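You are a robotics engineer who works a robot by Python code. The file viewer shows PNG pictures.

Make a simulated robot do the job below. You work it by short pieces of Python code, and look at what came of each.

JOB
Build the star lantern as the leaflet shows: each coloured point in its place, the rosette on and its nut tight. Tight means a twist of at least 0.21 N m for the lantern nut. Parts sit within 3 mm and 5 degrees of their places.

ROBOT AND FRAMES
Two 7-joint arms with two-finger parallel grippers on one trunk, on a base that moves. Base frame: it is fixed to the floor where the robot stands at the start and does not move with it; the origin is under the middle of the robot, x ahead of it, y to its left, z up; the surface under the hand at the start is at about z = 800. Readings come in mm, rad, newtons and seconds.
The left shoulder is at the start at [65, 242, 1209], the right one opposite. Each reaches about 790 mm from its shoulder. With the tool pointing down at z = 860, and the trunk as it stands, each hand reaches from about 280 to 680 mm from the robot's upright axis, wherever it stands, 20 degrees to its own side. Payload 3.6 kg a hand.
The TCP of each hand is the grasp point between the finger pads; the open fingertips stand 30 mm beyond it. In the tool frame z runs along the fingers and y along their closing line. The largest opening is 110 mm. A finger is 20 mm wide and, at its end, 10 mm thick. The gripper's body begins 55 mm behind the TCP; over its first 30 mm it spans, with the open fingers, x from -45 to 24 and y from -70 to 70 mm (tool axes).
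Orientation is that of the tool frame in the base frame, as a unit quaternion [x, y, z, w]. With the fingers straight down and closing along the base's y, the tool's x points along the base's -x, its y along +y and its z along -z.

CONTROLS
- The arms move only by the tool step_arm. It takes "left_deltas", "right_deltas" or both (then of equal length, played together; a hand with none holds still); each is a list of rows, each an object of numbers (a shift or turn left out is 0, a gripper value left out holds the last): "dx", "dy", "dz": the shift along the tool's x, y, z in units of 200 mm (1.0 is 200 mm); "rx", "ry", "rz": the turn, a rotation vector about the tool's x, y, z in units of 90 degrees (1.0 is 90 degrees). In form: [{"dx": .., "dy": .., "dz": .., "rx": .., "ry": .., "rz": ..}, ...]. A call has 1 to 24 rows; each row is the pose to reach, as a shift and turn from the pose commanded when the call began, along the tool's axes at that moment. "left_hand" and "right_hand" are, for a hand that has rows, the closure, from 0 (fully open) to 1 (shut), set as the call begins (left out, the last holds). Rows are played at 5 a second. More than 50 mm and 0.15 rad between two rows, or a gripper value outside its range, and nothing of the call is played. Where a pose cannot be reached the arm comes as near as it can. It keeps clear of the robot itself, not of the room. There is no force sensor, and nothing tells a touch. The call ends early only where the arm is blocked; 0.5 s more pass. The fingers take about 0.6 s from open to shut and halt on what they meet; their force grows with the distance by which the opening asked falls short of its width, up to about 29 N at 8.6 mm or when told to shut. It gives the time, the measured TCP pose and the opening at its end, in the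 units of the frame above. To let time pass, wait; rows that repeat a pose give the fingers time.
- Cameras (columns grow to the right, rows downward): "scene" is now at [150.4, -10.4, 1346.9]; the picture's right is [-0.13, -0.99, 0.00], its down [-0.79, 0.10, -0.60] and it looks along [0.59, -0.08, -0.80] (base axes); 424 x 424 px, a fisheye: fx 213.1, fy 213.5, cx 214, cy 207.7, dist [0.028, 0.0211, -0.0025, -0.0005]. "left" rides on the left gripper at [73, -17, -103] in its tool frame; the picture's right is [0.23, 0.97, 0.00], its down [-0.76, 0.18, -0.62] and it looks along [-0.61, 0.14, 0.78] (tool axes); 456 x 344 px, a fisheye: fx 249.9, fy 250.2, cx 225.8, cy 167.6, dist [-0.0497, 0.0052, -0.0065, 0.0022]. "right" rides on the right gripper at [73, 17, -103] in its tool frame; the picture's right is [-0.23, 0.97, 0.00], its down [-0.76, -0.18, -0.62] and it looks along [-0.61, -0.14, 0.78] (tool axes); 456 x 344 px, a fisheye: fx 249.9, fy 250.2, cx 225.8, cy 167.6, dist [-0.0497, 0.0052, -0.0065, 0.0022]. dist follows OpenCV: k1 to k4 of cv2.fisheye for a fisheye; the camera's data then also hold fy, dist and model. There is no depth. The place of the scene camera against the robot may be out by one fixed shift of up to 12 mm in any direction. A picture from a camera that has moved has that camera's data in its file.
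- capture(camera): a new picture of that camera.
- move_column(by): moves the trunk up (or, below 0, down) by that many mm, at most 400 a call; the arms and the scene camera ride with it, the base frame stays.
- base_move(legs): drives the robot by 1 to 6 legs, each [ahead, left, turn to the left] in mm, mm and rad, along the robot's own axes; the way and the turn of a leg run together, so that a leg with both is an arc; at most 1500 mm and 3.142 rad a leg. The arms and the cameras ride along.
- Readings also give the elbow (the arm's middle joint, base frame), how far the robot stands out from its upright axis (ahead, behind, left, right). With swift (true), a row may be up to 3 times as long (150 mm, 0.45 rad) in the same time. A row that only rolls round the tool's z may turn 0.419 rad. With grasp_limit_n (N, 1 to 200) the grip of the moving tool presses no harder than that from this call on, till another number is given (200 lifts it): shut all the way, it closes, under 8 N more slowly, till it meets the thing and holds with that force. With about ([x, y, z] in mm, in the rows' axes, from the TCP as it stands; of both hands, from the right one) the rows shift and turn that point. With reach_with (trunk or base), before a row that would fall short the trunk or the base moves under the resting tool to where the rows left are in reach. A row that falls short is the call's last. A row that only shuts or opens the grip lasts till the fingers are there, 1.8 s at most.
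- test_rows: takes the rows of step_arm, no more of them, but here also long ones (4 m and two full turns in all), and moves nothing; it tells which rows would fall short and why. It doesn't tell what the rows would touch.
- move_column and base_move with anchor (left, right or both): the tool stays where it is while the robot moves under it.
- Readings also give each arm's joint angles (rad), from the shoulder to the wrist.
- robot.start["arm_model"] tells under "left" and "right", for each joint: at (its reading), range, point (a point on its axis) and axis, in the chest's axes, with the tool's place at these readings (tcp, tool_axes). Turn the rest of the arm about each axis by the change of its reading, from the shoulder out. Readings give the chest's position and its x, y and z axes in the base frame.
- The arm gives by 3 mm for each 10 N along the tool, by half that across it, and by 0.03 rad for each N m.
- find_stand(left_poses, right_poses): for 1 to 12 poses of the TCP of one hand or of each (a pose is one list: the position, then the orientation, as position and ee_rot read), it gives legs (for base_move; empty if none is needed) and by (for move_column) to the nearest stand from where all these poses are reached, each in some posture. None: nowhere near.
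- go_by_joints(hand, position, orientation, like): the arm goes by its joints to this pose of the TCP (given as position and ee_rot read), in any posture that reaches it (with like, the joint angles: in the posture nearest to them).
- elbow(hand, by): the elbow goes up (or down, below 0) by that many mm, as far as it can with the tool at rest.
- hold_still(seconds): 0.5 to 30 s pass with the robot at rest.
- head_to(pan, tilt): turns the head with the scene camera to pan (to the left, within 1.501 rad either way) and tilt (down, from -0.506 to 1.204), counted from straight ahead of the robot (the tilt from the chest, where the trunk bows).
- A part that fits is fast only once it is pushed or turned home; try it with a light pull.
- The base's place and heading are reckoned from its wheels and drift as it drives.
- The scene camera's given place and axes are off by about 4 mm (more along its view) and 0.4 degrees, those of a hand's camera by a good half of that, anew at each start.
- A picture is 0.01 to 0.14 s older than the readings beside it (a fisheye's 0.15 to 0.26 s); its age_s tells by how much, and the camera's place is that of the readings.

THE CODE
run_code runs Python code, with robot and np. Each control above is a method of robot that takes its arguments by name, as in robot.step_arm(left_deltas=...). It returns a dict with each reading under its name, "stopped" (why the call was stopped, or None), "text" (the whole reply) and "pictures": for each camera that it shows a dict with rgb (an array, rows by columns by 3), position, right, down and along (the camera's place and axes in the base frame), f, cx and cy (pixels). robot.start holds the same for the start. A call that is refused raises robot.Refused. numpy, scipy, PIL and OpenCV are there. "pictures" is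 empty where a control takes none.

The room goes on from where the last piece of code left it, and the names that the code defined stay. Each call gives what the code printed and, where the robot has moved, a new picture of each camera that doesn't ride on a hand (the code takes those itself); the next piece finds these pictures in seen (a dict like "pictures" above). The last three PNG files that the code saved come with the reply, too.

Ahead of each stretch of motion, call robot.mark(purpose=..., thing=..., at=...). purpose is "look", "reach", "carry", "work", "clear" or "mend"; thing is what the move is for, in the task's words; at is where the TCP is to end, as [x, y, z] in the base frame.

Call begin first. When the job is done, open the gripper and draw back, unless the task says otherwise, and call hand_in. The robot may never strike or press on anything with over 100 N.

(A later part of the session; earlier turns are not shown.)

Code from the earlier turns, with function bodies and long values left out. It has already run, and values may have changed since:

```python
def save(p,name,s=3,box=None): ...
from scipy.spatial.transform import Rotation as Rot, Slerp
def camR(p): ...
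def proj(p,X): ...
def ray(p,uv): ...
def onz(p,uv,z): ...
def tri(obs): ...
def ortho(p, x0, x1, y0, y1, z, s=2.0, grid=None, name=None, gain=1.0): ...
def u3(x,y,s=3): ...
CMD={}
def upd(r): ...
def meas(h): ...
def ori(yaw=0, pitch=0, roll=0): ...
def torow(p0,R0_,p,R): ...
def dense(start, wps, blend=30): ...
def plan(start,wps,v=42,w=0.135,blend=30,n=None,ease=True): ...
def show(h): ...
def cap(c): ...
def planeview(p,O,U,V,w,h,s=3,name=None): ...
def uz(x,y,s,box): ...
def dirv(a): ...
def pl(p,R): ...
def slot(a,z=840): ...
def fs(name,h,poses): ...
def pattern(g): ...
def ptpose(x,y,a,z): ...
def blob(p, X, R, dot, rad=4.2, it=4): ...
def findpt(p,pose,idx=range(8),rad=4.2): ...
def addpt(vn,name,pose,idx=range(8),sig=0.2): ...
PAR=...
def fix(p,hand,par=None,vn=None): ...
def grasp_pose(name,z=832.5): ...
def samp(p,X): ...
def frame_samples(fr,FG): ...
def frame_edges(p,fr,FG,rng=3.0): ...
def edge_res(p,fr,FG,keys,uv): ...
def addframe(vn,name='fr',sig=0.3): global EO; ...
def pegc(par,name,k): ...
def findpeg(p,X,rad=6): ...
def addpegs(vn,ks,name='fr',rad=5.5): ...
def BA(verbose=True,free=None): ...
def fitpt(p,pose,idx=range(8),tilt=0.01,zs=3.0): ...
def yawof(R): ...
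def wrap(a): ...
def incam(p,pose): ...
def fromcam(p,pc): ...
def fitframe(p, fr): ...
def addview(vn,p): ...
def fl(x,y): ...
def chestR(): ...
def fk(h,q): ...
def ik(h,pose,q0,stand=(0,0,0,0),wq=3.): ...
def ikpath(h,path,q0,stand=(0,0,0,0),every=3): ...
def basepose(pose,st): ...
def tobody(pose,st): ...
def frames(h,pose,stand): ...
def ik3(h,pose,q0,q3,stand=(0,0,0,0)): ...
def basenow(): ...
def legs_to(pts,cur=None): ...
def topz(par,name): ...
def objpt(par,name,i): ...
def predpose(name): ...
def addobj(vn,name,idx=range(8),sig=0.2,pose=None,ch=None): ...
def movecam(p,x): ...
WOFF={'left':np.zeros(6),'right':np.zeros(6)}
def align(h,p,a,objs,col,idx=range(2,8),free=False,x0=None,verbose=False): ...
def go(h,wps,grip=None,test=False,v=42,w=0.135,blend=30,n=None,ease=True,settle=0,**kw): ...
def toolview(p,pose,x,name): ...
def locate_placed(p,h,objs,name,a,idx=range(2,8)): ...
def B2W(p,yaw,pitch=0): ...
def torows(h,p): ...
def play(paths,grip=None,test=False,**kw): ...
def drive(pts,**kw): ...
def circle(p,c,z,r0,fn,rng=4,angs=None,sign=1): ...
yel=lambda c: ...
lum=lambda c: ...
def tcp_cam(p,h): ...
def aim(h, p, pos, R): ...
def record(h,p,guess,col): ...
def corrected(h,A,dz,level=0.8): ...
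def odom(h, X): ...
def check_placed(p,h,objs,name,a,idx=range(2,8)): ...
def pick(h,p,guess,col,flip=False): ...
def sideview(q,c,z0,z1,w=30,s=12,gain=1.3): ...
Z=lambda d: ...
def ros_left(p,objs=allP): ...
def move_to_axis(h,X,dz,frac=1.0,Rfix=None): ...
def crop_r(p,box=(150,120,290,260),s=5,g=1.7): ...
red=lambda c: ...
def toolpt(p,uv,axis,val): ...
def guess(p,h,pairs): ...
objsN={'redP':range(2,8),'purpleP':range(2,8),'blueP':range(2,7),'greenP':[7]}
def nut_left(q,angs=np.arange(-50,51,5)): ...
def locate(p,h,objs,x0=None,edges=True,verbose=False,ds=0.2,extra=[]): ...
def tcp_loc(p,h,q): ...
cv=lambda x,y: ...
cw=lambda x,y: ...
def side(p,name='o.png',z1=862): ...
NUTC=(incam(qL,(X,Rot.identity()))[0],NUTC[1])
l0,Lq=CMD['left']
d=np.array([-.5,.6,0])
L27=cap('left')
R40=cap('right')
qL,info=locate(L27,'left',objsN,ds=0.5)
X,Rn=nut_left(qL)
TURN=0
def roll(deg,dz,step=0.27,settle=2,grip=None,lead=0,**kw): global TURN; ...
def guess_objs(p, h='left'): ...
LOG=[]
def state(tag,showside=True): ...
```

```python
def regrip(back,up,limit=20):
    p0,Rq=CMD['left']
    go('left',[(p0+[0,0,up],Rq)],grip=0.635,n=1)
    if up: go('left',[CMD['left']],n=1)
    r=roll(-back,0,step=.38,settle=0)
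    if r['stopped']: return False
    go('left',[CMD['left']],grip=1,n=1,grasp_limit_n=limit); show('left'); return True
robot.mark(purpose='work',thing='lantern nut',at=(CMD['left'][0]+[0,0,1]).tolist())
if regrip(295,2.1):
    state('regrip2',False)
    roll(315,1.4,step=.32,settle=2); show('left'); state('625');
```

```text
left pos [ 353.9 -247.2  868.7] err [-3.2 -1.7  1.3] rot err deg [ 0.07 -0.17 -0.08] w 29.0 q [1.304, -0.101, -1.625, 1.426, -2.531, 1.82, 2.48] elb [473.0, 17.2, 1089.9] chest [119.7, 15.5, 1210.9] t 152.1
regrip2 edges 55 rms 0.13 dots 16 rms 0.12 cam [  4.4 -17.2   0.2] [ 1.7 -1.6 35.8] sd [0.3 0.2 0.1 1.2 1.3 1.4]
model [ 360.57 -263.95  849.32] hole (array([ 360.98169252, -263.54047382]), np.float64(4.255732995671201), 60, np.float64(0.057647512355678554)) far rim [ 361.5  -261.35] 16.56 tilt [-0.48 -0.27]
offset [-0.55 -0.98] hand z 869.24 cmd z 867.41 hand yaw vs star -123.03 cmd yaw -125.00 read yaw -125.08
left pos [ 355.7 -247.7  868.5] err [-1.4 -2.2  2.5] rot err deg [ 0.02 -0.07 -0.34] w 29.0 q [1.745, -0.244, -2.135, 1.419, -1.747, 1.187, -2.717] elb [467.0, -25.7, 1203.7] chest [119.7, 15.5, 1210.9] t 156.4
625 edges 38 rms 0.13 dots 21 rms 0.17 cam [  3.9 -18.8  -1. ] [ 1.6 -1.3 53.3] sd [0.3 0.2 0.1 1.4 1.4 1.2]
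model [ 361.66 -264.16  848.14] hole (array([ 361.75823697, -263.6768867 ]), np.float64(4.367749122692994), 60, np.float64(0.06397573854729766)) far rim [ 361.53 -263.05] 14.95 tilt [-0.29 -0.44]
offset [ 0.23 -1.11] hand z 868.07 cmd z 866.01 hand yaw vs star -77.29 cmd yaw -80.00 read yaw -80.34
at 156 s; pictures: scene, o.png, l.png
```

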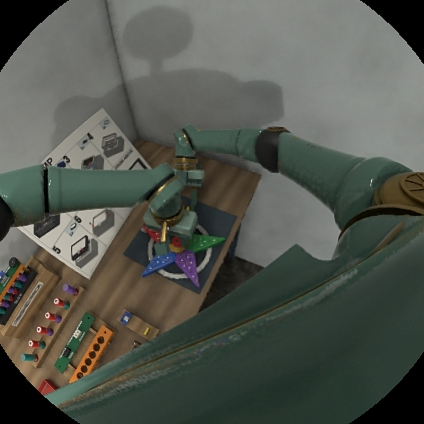

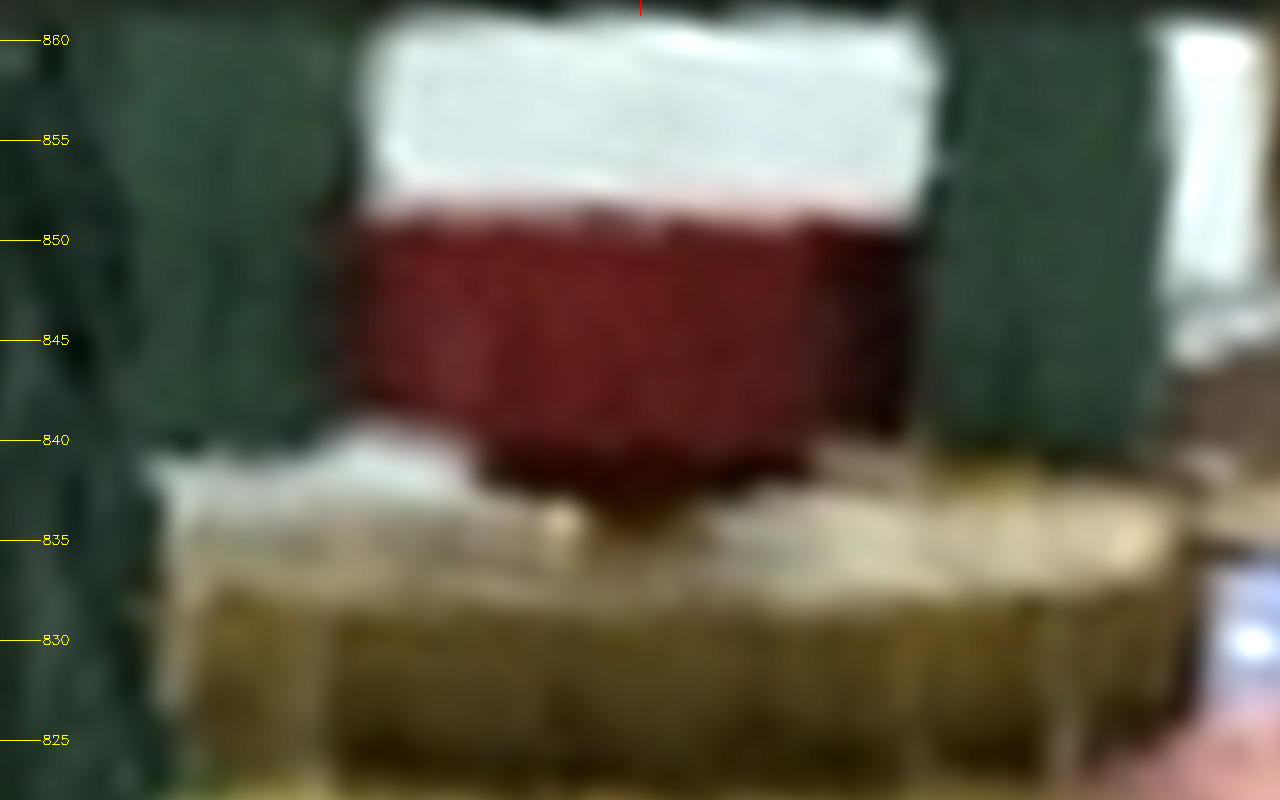

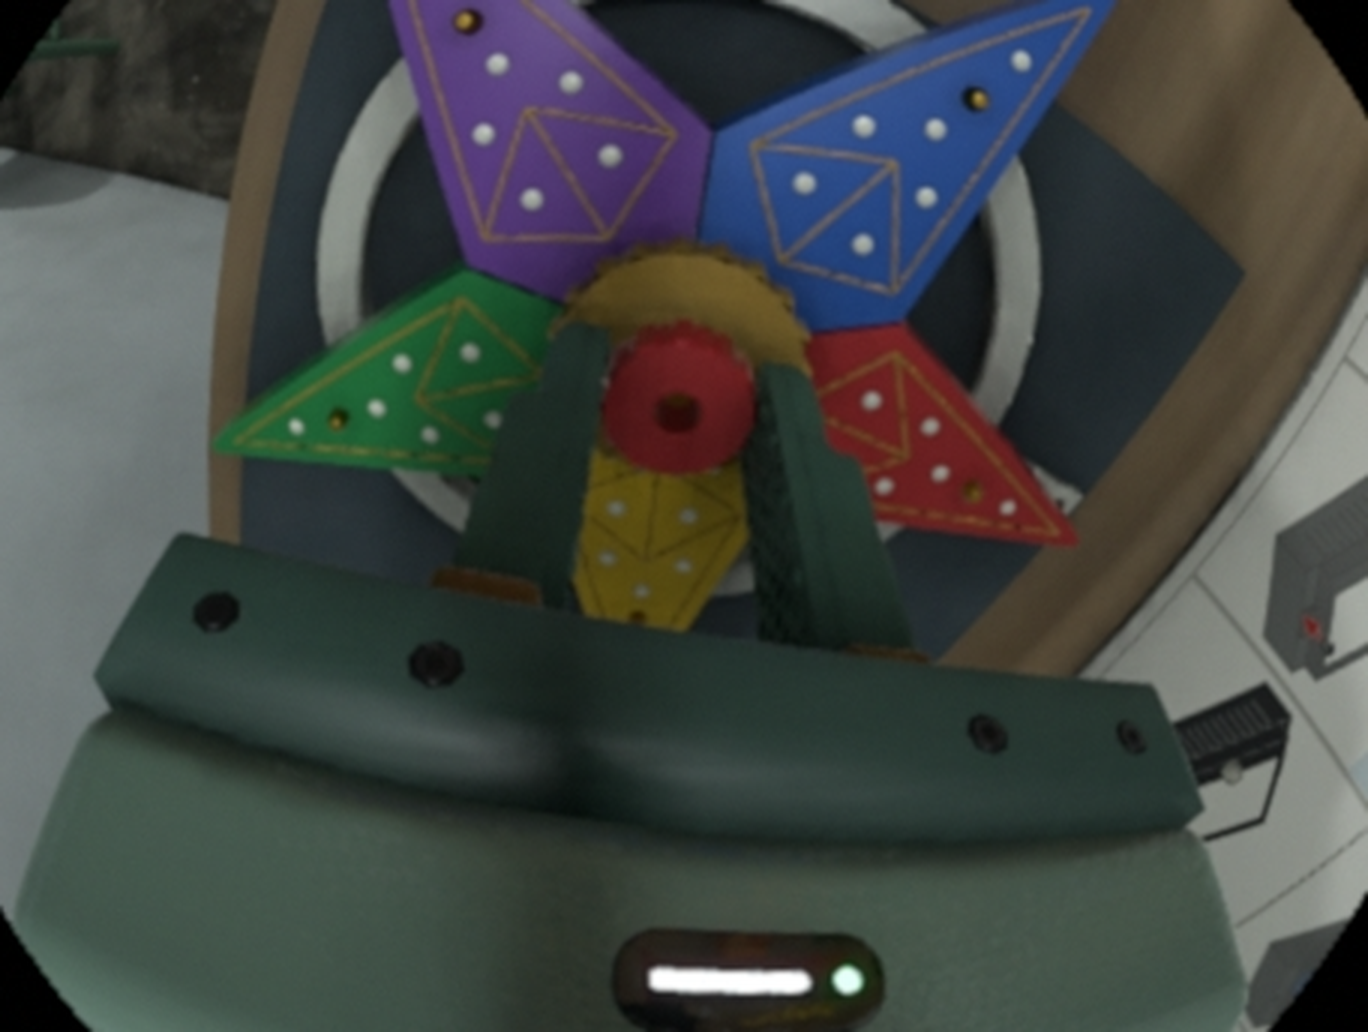

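```python
if regrip(315,0):
    state('regrip3',False)
    roll(315,1.2,step=.32,settle=2); show('left'); state('940');
```

```text
left pos [ 354.4 -248.2  866.8] err [-2.7 -2.7  0.8] rot err deg [0.02 0.18 0.03] w 29.0 q [1.306, -0.098, -1.63, 1.424, -2.517, 1.805, 2.489] elb [475.4, 15.3, 1090.9] chest [119.8, 15.5, 1210.6] t 162.3
regrip3 edges 57 rms 0.13 dots 16 rms 0.14 cam [  3.5 -15.7  -0.5] [ 2.2 -1.9 34.9] sd [0.3 0.2 0.1 1.2 1.2 1.4]
model [ 361.57 -262.2   847.53] hole (array([ 360.6051759 , -264.01254098]), np.float64(4.259017411269416), 60, np.float64(0.04866583369447497)) far rim [ 360.62 -262.48] 15.95 tilt [-0.29 -0.12]
offset [-0.92 -1.45] hand z 867.37 cmd z 866.01 hand yaw vs star -122.97 cmd yaw -125.00 read yaw -124.97
left pos [ 355.2 -246.3  865.2] err [-1.9 -0.8  0.4] rot err deg [ 0.01  0.09 -0.02] w 28.9 q [1.744, -0.241, -2.14, 1.424, -1.745, 1.18, -2.71] elb [467.4, -27.0, 1205.4] chest [119.9, 15.9, 1210.6] t 166.6
940 edges 38 rms 0.10 dots 21 rms 0.19 cam [  2.6 -18.3  -0.6] [-0.2 -3.  64.2] sd [0.3 0.2 0.1 1.3 1.4 1.2]
model [ 361.13 -262.04  846.42] hole (array([ 361.88086677, -264.02968844]), np.float64(4.321256850792484), 60, np.float64(0.05179192293919499)) far rim [ 361.7  -263.31] 15.14 tilt [-0.21 -0.26]
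offset [ 0.35 -1.47] hand z 866.30 cmd z 864.81 hand yaw vs star -76.34 cmd yaw -80.00 read yaw -80.02
at 167 s; pictures: scene, o.png, l.png
```

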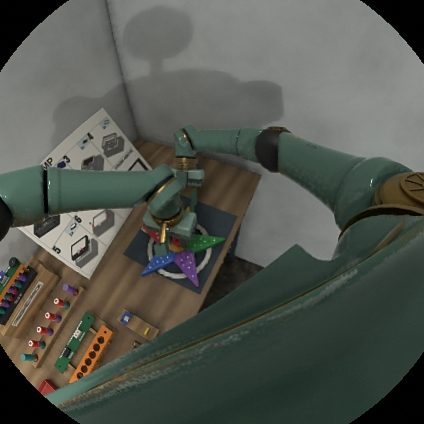

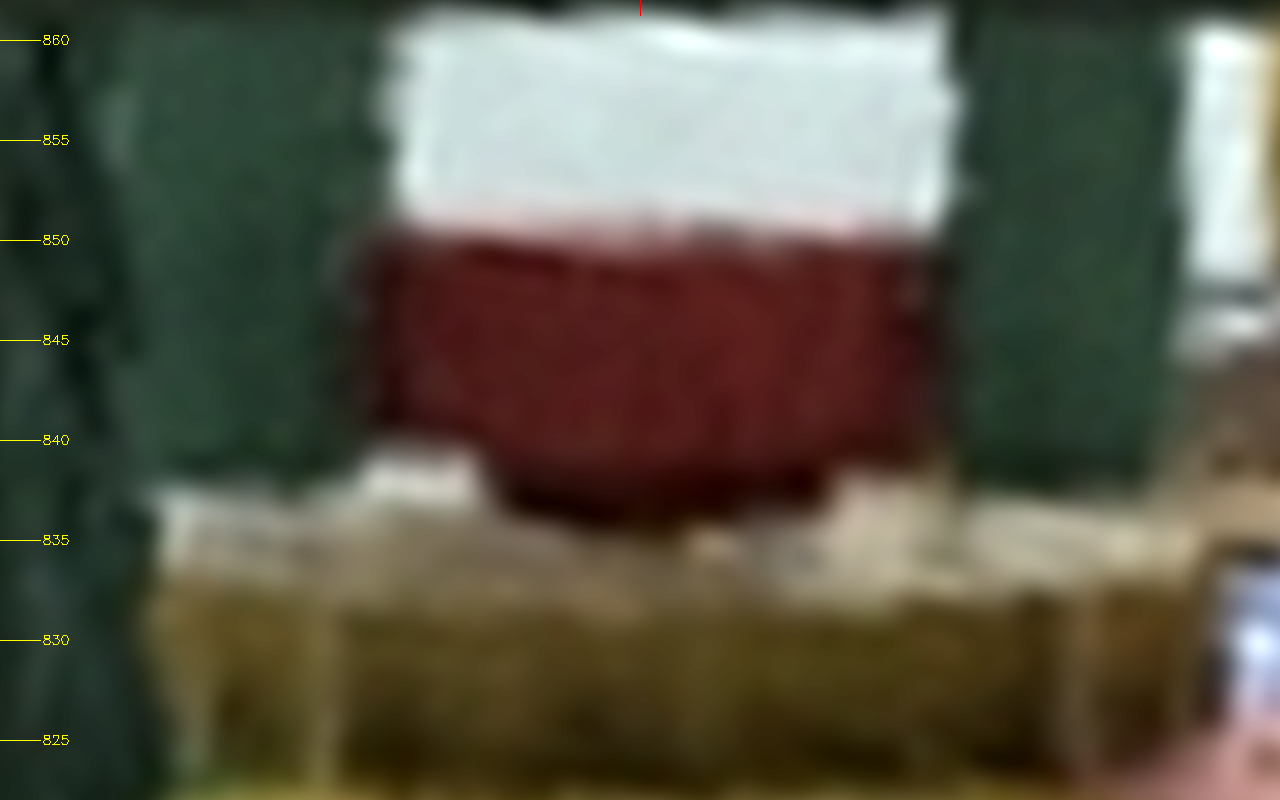

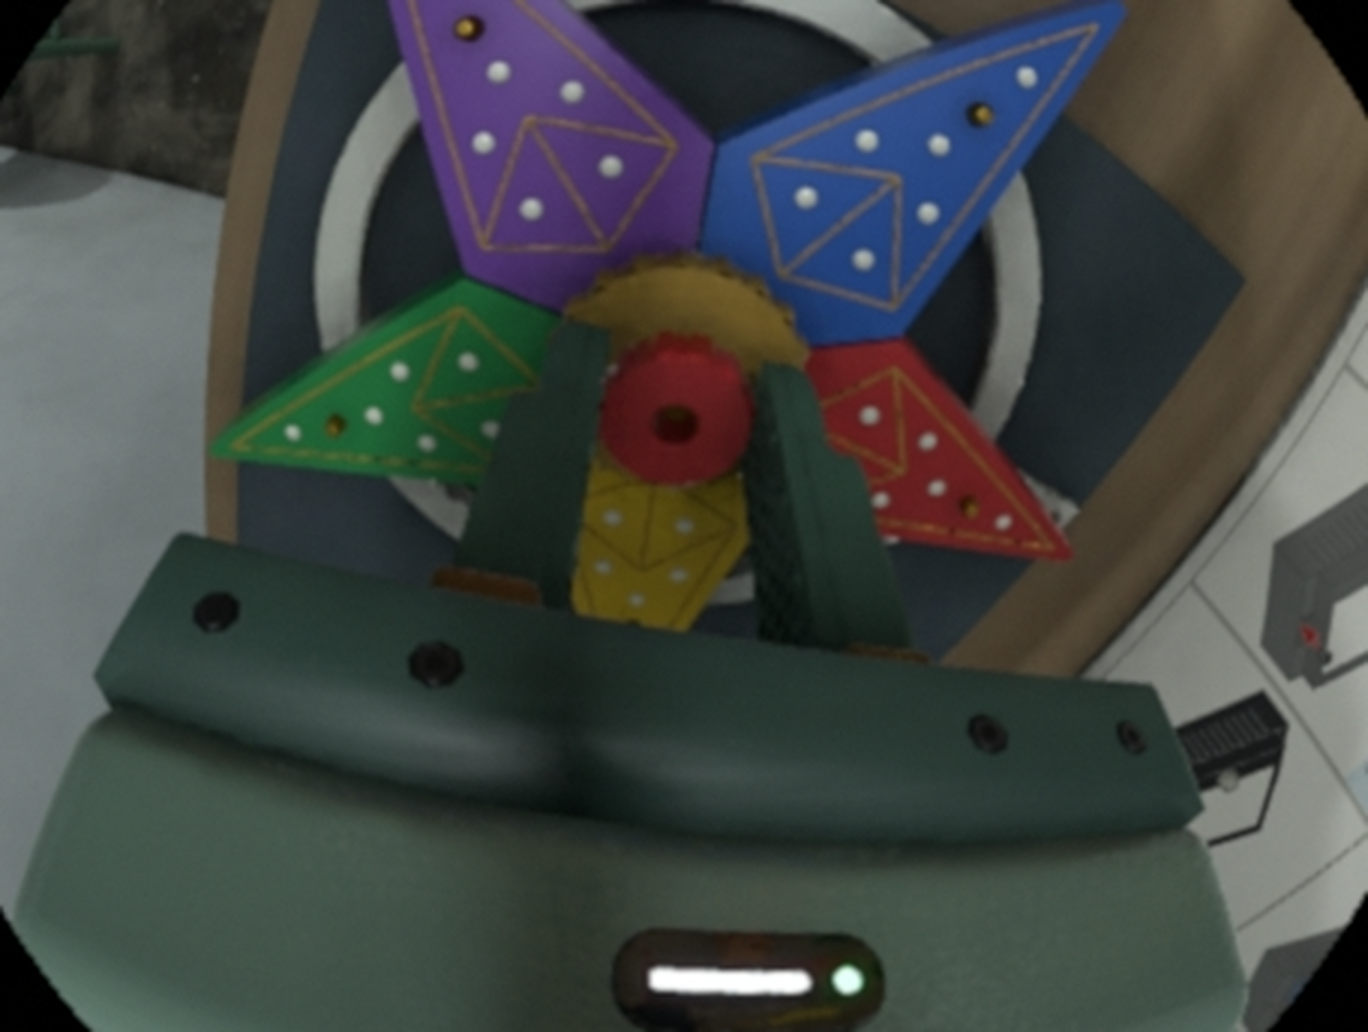

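```python
def regrip(back,up,limit=20,shift=(0,0)):
    go('left',[CMD['left']],grip=0.635,n=1)
    p0,Rq=CMD['left']; n=int(np.ceil(np.radians(back)/.38))+1; w=np.ones(n); w[0]=w[-1]=.5; s=np.cumsum(w)/w.sum()
    r=play({'left':[(p0+min(1,3*a)*np.r_[shift,up],Rq*Rot.from_rotvec([0,0,-np.radians(back)*a])) for a in s]},swift=True)
    if r['stopped']: return False
    go('left',[CMD['left']],grip=1,n=1,grasp_limit_n=limit); show('left'); return True
if regrip(315,1.6,shift=(.3,-.5)):
    state('regrip4',False)
    roll(315,1.2,step=.32,settle=2); show('left'); state('1255');
```

```text
left pos [ 356.  -247.6  866.8] err [-1.4 -1.6  0.4] rot err deg [-0.34  0.13  0.28] w 28.9 q [1.328, -0.098, -1.656, 1.426, -2.477, 1.768, 2.517] elb [477.0, 16.0, 1096.7] chest [119.5, 16.6, 1211.0] t 171.8
regrip4 edges 56 rms 0.16 dots 16 rms 0.23 cam [  3.7 -17.2   0. ] [ 3.3  2.  37.5] sd [0.3 0.2 0.1 1.3 1.3 1.5]
model [ 361.53 -263.29  848.07] hole (array([ 361.37417633, -263.43480476]), np.float64(4.179310164804792), 60, np.float64(0.04598165959423017)) far rim [ 361.47 -260.57] 17.11 tilt [-0.05 -0.06]
offset [-0.15 -0.87] hand z 868.17 cmd z 866.41 hand yaw vs star -122.57 cmd yaw -125.00 read yaw -124.72
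left pos [ 355.6 -246.8  865.5] err [-1.8 -0.8  0.3] rot err deg [-0.08  0.16 -0.02] w 28.9 q [1.744, -0.241, -2.138, 1.421, -1.74, 1.178, -2.714] elb [466.4, -24.3, 1209.5] chest [121.1, 16.4, 1212.0] t 176.1
1255 edges 40 rms 0.16 dots 21 rms 0.22 cam [  3.8 -19.2  -0.1] [ 5.   0.7 49.5] sd [0.3 0.3 0.1 1.5 1.4 1.2]
model [ 361.72 -263.42  846.98] hole (array([ 361.85604682, -263.51526118]), np.float64(4.243598451189578), 60, np.float64(0.05142699481537738)) far rim [ 361.76 -263.1 ] 14.57 tilt [ 0.17 -0.49]
offset [ 0.33 -0.95] hand z 866.92 cmd z 865.21 hand yaw vs star -77.18 cmd yaw -80.00 read yaw -80.02
at 176 s; pictures: scene, o.png, l.png
```

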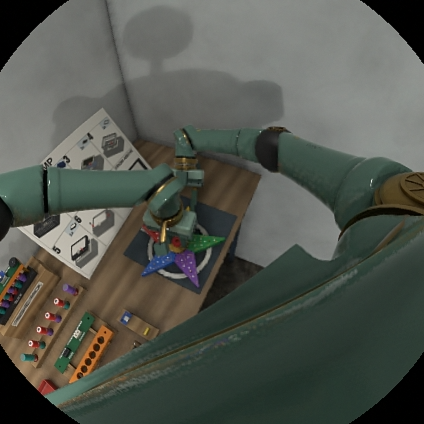

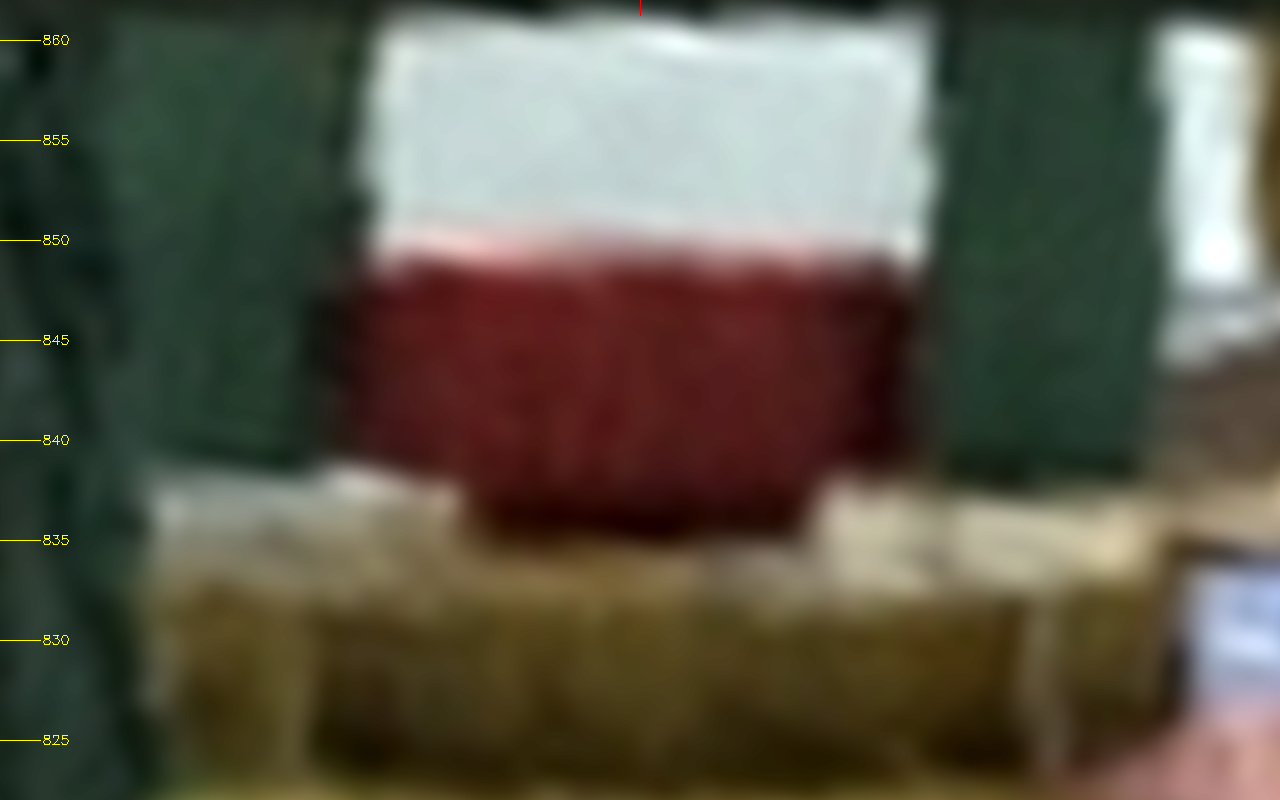

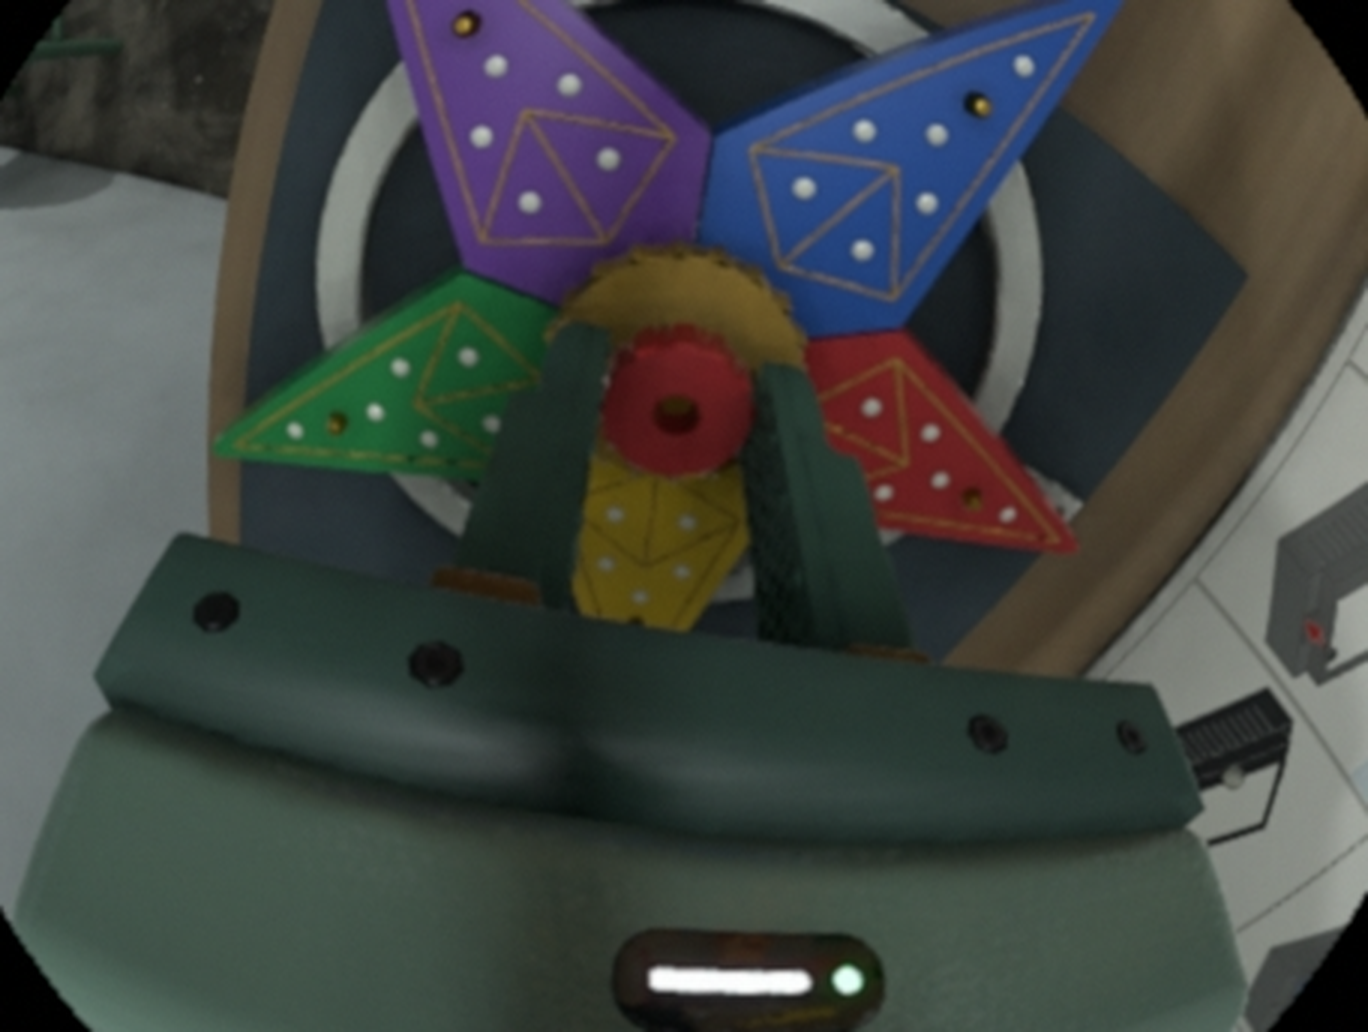

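```python
import inspect
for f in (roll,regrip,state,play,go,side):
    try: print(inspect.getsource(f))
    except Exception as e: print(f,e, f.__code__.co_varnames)
print(LOG)
show('left');show('right')
```

```text
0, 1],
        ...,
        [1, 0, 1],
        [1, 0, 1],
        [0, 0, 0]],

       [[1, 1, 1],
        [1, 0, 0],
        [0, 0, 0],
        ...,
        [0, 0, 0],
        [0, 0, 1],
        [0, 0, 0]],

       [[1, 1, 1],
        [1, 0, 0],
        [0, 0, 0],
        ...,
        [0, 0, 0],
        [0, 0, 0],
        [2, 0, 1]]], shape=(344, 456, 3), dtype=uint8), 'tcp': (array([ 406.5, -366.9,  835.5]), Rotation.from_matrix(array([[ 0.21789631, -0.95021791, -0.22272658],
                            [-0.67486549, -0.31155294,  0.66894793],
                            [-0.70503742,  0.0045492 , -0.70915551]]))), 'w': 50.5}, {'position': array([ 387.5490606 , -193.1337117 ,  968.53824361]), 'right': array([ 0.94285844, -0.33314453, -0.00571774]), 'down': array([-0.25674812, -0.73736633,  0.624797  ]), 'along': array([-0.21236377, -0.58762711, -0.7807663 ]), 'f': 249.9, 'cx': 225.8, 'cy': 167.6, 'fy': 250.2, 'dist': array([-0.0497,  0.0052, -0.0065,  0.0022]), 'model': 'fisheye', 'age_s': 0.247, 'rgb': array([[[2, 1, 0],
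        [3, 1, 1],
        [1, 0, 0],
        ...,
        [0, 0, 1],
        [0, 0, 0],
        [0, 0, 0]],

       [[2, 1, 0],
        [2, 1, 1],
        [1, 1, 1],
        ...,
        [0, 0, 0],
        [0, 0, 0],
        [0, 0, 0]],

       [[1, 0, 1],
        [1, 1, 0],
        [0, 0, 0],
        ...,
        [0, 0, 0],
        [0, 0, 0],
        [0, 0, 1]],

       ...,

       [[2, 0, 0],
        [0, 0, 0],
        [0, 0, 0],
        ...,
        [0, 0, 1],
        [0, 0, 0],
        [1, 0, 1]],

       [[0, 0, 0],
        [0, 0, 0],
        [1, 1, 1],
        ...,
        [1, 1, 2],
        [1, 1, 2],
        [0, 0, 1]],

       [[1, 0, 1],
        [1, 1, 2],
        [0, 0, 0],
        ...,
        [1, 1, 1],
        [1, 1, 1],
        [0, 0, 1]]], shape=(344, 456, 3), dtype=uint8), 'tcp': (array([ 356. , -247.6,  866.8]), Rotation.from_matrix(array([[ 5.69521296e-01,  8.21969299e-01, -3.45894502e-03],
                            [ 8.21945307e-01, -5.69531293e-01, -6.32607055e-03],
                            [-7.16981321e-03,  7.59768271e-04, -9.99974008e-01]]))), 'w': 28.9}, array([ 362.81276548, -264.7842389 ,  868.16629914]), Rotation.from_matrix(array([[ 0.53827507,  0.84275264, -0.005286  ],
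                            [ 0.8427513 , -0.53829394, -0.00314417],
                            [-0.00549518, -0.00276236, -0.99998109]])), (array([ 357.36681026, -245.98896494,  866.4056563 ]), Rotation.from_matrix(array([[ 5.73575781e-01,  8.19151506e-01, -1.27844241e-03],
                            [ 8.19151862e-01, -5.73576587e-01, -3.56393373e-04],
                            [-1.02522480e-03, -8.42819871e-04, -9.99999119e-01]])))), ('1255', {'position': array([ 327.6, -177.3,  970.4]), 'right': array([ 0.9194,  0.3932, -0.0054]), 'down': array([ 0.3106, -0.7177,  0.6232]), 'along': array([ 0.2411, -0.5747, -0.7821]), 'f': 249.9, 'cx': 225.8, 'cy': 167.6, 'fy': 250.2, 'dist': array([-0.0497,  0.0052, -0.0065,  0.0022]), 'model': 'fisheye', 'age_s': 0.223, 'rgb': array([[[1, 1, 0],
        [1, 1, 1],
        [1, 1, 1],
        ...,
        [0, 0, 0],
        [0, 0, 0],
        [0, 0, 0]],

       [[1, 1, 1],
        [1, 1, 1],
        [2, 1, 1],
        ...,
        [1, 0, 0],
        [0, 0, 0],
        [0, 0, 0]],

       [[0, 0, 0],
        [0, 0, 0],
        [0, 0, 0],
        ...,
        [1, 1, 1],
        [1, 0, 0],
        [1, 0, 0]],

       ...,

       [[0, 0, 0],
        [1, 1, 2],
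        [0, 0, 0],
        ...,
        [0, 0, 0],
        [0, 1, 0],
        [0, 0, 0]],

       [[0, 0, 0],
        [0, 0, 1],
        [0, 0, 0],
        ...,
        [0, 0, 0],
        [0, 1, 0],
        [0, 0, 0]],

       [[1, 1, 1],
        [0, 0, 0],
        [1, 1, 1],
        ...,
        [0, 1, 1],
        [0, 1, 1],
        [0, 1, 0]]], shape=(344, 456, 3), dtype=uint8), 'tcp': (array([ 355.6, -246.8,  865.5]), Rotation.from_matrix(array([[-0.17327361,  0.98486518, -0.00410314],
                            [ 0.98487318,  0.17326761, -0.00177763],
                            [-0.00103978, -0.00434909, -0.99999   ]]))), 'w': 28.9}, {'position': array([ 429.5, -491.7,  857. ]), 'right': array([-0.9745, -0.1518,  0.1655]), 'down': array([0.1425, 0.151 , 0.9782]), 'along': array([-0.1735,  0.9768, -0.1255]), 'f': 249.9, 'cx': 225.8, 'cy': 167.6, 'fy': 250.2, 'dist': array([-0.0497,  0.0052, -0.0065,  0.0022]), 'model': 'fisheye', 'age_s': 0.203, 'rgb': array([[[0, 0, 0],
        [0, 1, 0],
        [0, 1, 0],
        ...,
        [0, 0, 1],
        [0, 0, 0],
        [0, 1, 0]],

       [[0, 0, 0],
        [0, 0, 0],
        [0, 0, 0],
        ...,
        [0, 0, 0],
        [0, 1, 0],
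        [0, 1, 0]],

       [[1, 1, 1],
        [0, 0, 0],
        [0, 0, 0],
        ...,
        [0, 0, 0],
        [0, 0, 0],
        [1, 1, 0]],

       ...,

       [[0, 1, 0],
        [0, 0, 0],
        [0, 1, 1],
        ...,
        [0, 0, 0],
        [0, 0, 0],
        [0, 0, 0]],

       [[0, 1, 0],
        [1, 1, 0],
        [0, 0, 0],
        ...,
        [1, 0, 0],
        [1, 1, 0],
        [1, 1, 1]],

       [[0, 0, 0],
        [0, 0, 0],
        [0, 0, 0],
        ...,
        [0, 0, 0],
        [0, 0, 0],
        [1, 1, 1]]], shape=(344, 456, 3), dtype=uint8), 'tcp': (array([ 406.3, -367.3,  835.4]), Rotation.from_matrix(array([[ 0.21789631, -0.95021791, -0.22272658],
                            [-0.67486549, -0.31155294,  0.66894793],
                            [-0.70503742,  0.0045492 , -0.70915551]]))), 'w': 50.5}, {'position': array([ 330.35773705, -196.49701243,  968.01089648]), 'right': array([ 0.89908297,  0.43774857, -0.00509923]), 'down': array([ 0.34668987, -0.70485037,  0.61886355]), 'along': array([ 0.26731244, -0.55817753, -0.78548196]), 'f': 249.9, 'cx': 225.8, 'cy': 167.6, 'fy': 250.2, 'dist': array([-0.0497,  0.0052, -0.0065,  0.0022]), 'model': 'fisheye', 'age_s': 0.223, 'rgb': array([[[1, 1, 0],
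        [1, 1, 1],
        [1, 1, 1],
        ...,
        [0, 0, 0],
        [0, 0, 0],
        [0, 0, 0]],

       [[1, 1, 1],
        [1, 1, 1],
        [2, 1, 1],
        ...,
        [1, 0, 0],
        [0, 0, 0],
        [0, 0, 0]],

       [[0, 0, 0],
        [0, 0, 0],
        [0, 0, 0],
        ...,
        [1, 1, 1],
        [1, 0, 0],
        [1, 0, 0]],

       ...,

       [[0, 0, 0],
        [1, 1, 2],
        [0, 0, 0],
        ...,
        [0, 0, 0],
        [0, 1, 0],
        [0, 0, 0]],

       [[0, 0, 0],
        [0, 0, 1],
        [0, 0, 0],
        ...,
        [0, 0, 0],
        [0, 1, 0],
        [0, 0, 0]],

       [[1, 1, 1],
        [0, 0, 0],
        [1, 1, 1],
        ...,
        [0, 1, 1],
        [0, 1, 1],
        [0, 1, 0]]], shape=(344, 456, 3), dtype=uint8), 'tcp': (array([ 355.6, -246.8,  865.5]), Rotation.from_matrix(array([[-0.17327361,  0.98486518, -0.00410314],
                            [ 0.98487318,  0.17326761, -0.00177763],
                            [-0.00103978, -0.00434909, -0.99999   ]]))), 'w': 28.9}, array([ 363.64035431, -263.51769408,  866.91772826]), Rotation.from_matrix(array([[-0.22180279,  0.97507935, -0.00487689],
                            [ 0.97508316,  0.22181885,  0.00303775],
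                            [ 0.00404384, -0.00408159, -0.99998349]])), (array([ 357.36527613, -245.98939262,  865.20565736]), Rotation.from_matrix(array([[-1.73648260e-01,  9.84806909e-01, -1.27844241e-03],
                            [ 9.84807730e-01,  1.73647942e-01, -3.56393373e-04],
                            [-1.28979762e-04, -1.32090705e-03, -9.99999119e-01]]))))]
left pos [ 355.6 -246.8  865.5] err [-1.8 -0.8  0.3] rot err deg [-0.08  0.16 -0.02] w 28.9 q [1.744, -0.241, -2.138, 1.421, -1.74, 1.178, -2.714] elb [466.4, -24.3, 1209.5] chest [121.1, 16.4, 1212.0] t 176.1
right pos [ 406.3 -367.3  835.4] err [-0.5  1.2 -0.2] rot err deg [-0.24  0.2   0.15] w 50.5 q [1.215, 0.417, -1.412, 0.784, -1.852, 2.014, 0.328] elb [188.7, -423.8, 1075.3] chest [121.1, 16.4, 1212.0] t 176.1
at 176 s; pictures: none, as the robot has not moved
```

```python
pl=cap('left');pr=cap('right');ps=cap('scene')
save(pl,'l.png',2);save(pr,'r.png',2);save(ps,'s.png',2)
```

```text
at 176 s; pictures: l.png, r.png, s.png
```

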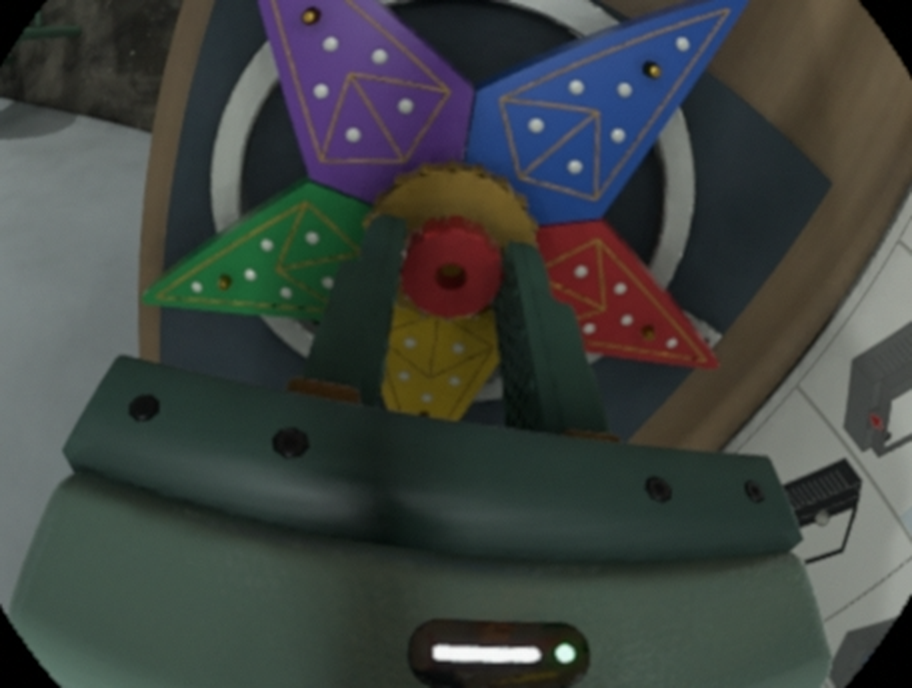

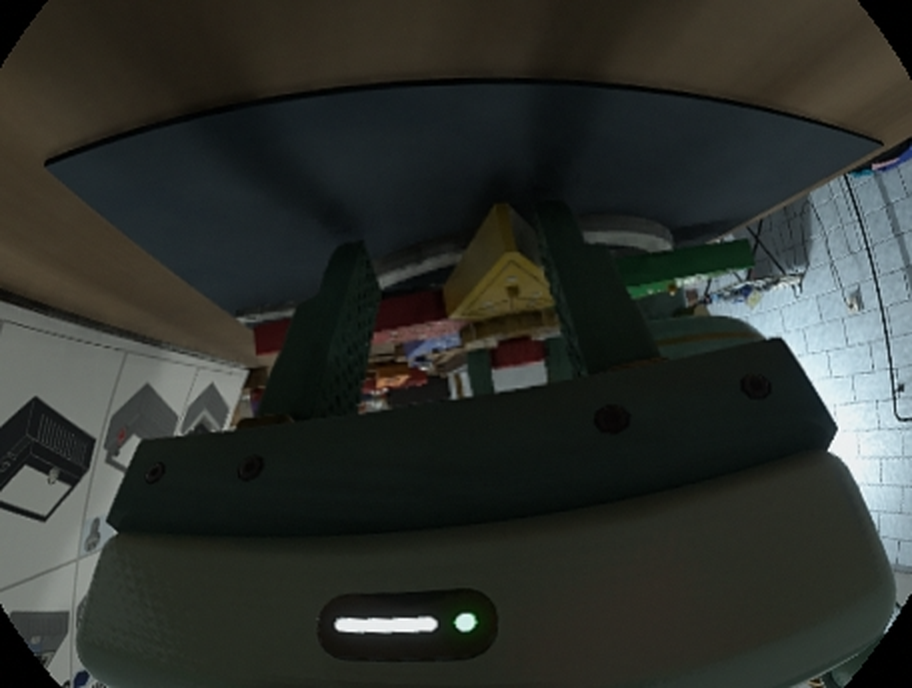

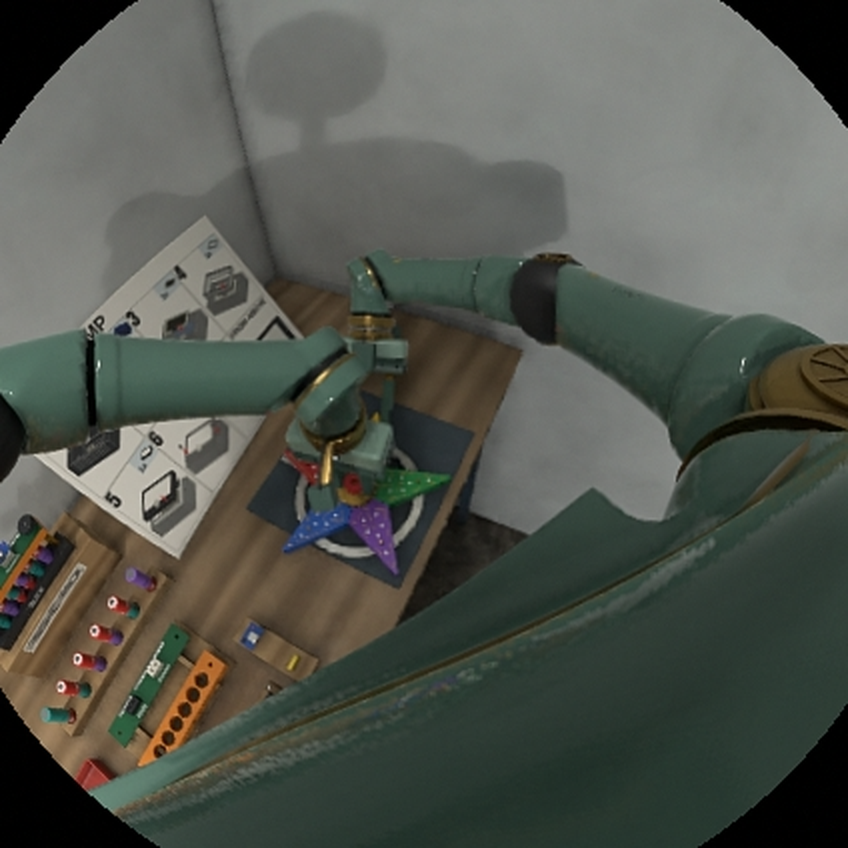

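```python
robot.mark(purpose='work',thing='lantern nut',at=[356,-246,865])
ok=regrip(315,0.0,limit=24)
print(ok)
if ok:
    r=roll(150,0.4); print(r['stopped']); show('left'); show('right')
    _=state('1405')
```

```text
left pos [ 354.5 -246.8  865.6] err [-2.9 -0.8  0.4] rot err deg [0.12 0.24 0.28] w 28.9 q [1.323, -0.099, -1.658, 1.419, -2.478, 1.77, 2.51] elb [474.5, 17.3, 1094.2] chest [120.9, 16.8, 1211.4] t 181.7
True
None
left pos [ 353.4 -245.6  864.9] err [-4.   0.4  0.1] rot err deg [ 0.02 -0.07  0.22] w 28.9 q [1.592, -0.171, -1.967, 1.417, -2.018, 1.398, 0.108] elb [475.3, -8.6, 1166.0] chest [120.9, 16.7, 1211.4] t 184.6
right pos [ 406.4 -367.4  835.4] err [-0.4  1.1 -0.2] rot err deg [-0.24  0.2   0.15] w 50.5 q [1.213, 0.415, -1.414, 0.778, -1.852, 2.014, 0.325] elb [189.5, -426.2, 1074.4] chest [120.9, 16.7, 1211.4] t 184.6
1405 edges 46 rms 0.14 dots 17 rms 0.16 cam [  8.  -14.7  -0.2] [ 3.8  2.  30.1] sd [0.3 0.3 0.2 1.6 1.3 1.3]
model [ 361.77 -262.95  845.51] hole (array([ 361.57863132, -261.82209498]), np.float64(3.9842209990223223), 31, np.float64(0.03595680864619899)) far rim [ 361.81 -259.36] 12.92 tilt [0.5  0.11]
offset [0.05 0.74] hand z 865.49 cmd z 864.81 hand yaw vs star 86.94 cmd yaw 85.00 read yaw 85.22
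at 185 s; pictures: scene, o.png, l.png
```

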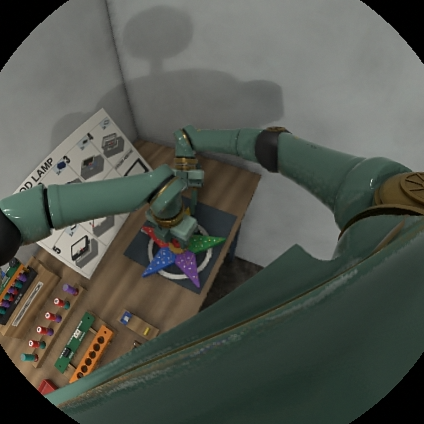

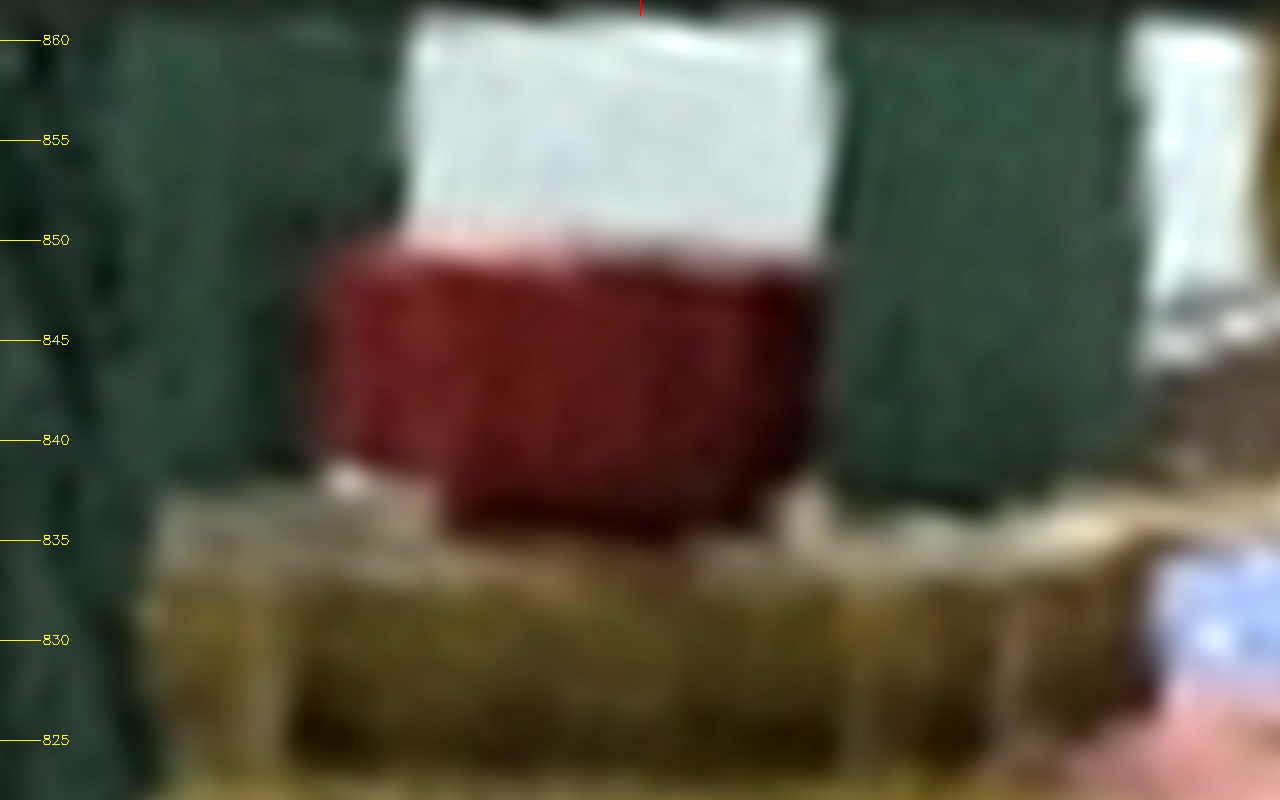

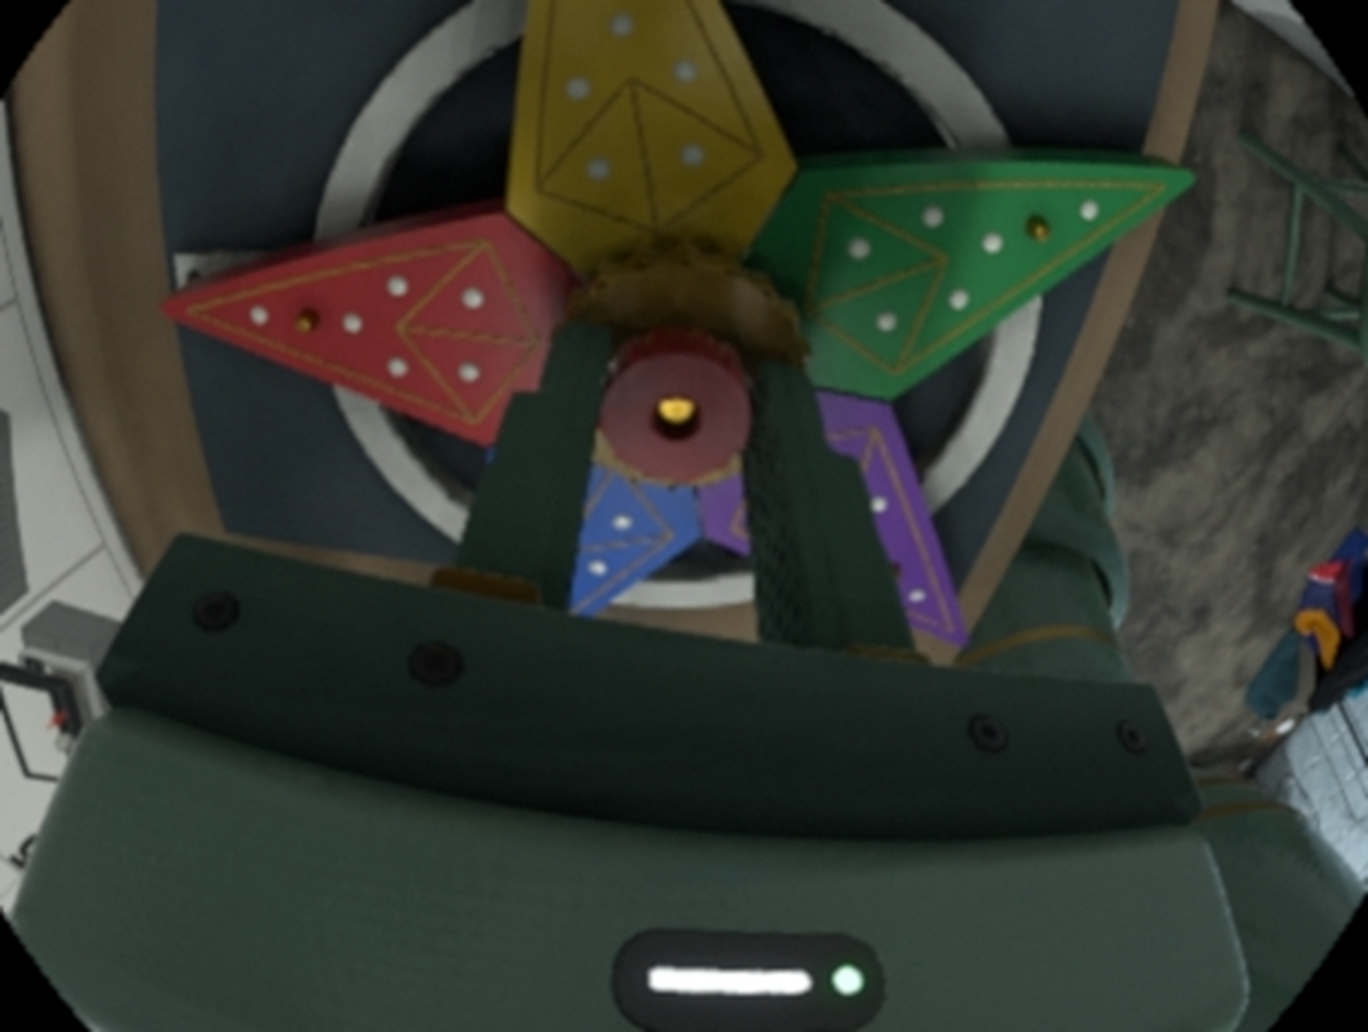

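```python
r=roll(85,0.15); print(r['stopped']); show('left'); show('right')
_=state('1490')
```

```text
None
left pos [ 356.1 -245.7  865.3] err [-1.3  0.3  0.6] rot err deg [0.14 0.27 0.23] w 28.3 q [1.686, -0.213, -2.077, 1.415, -1.843, 1.26, -1.335] elb [473.3, -19.0, 1190.8] chest [120.8, 16.9, 1211.4] t 186.5
right pos [ 406.3 -367.2  835.5] err [-0.5  1.3 -0.1] rot err deg [-0.44  0.28  0.29] w 51.1 q [1.215, 0.415, -1.417, 0.777, -1.854, 2.016, 0.319] elb [189.5, -426.2, 1074.4] chest [120.8, 16.9, 1211.4] t 186.5
1490 edges 36 rms 0.16 dots 21 rms 0.26 cam [  6.  -21.   -0.3] [ 1.3  1.5 94.3] sd [0.2 0.3 0.2 1.4 1.3 1.2]
model [ 360.42 -263.18  845.48] hole (array([ 362.45366514, -262.91295968]), np.float64(4.1634361191208535), 59, np.float64(0.10489645913295309)) far rim [ 368.65 -251.42] 3.01 tilt [ 0.62 -0.41]
offset [ 0.93 -0.35] hand z 865.24 cmd z 864.66 hand yaw vs star 5.63 cmd yaw -0.00 read yaw 0.23
at 187 s; pictures: scene, o.png, l.png
```

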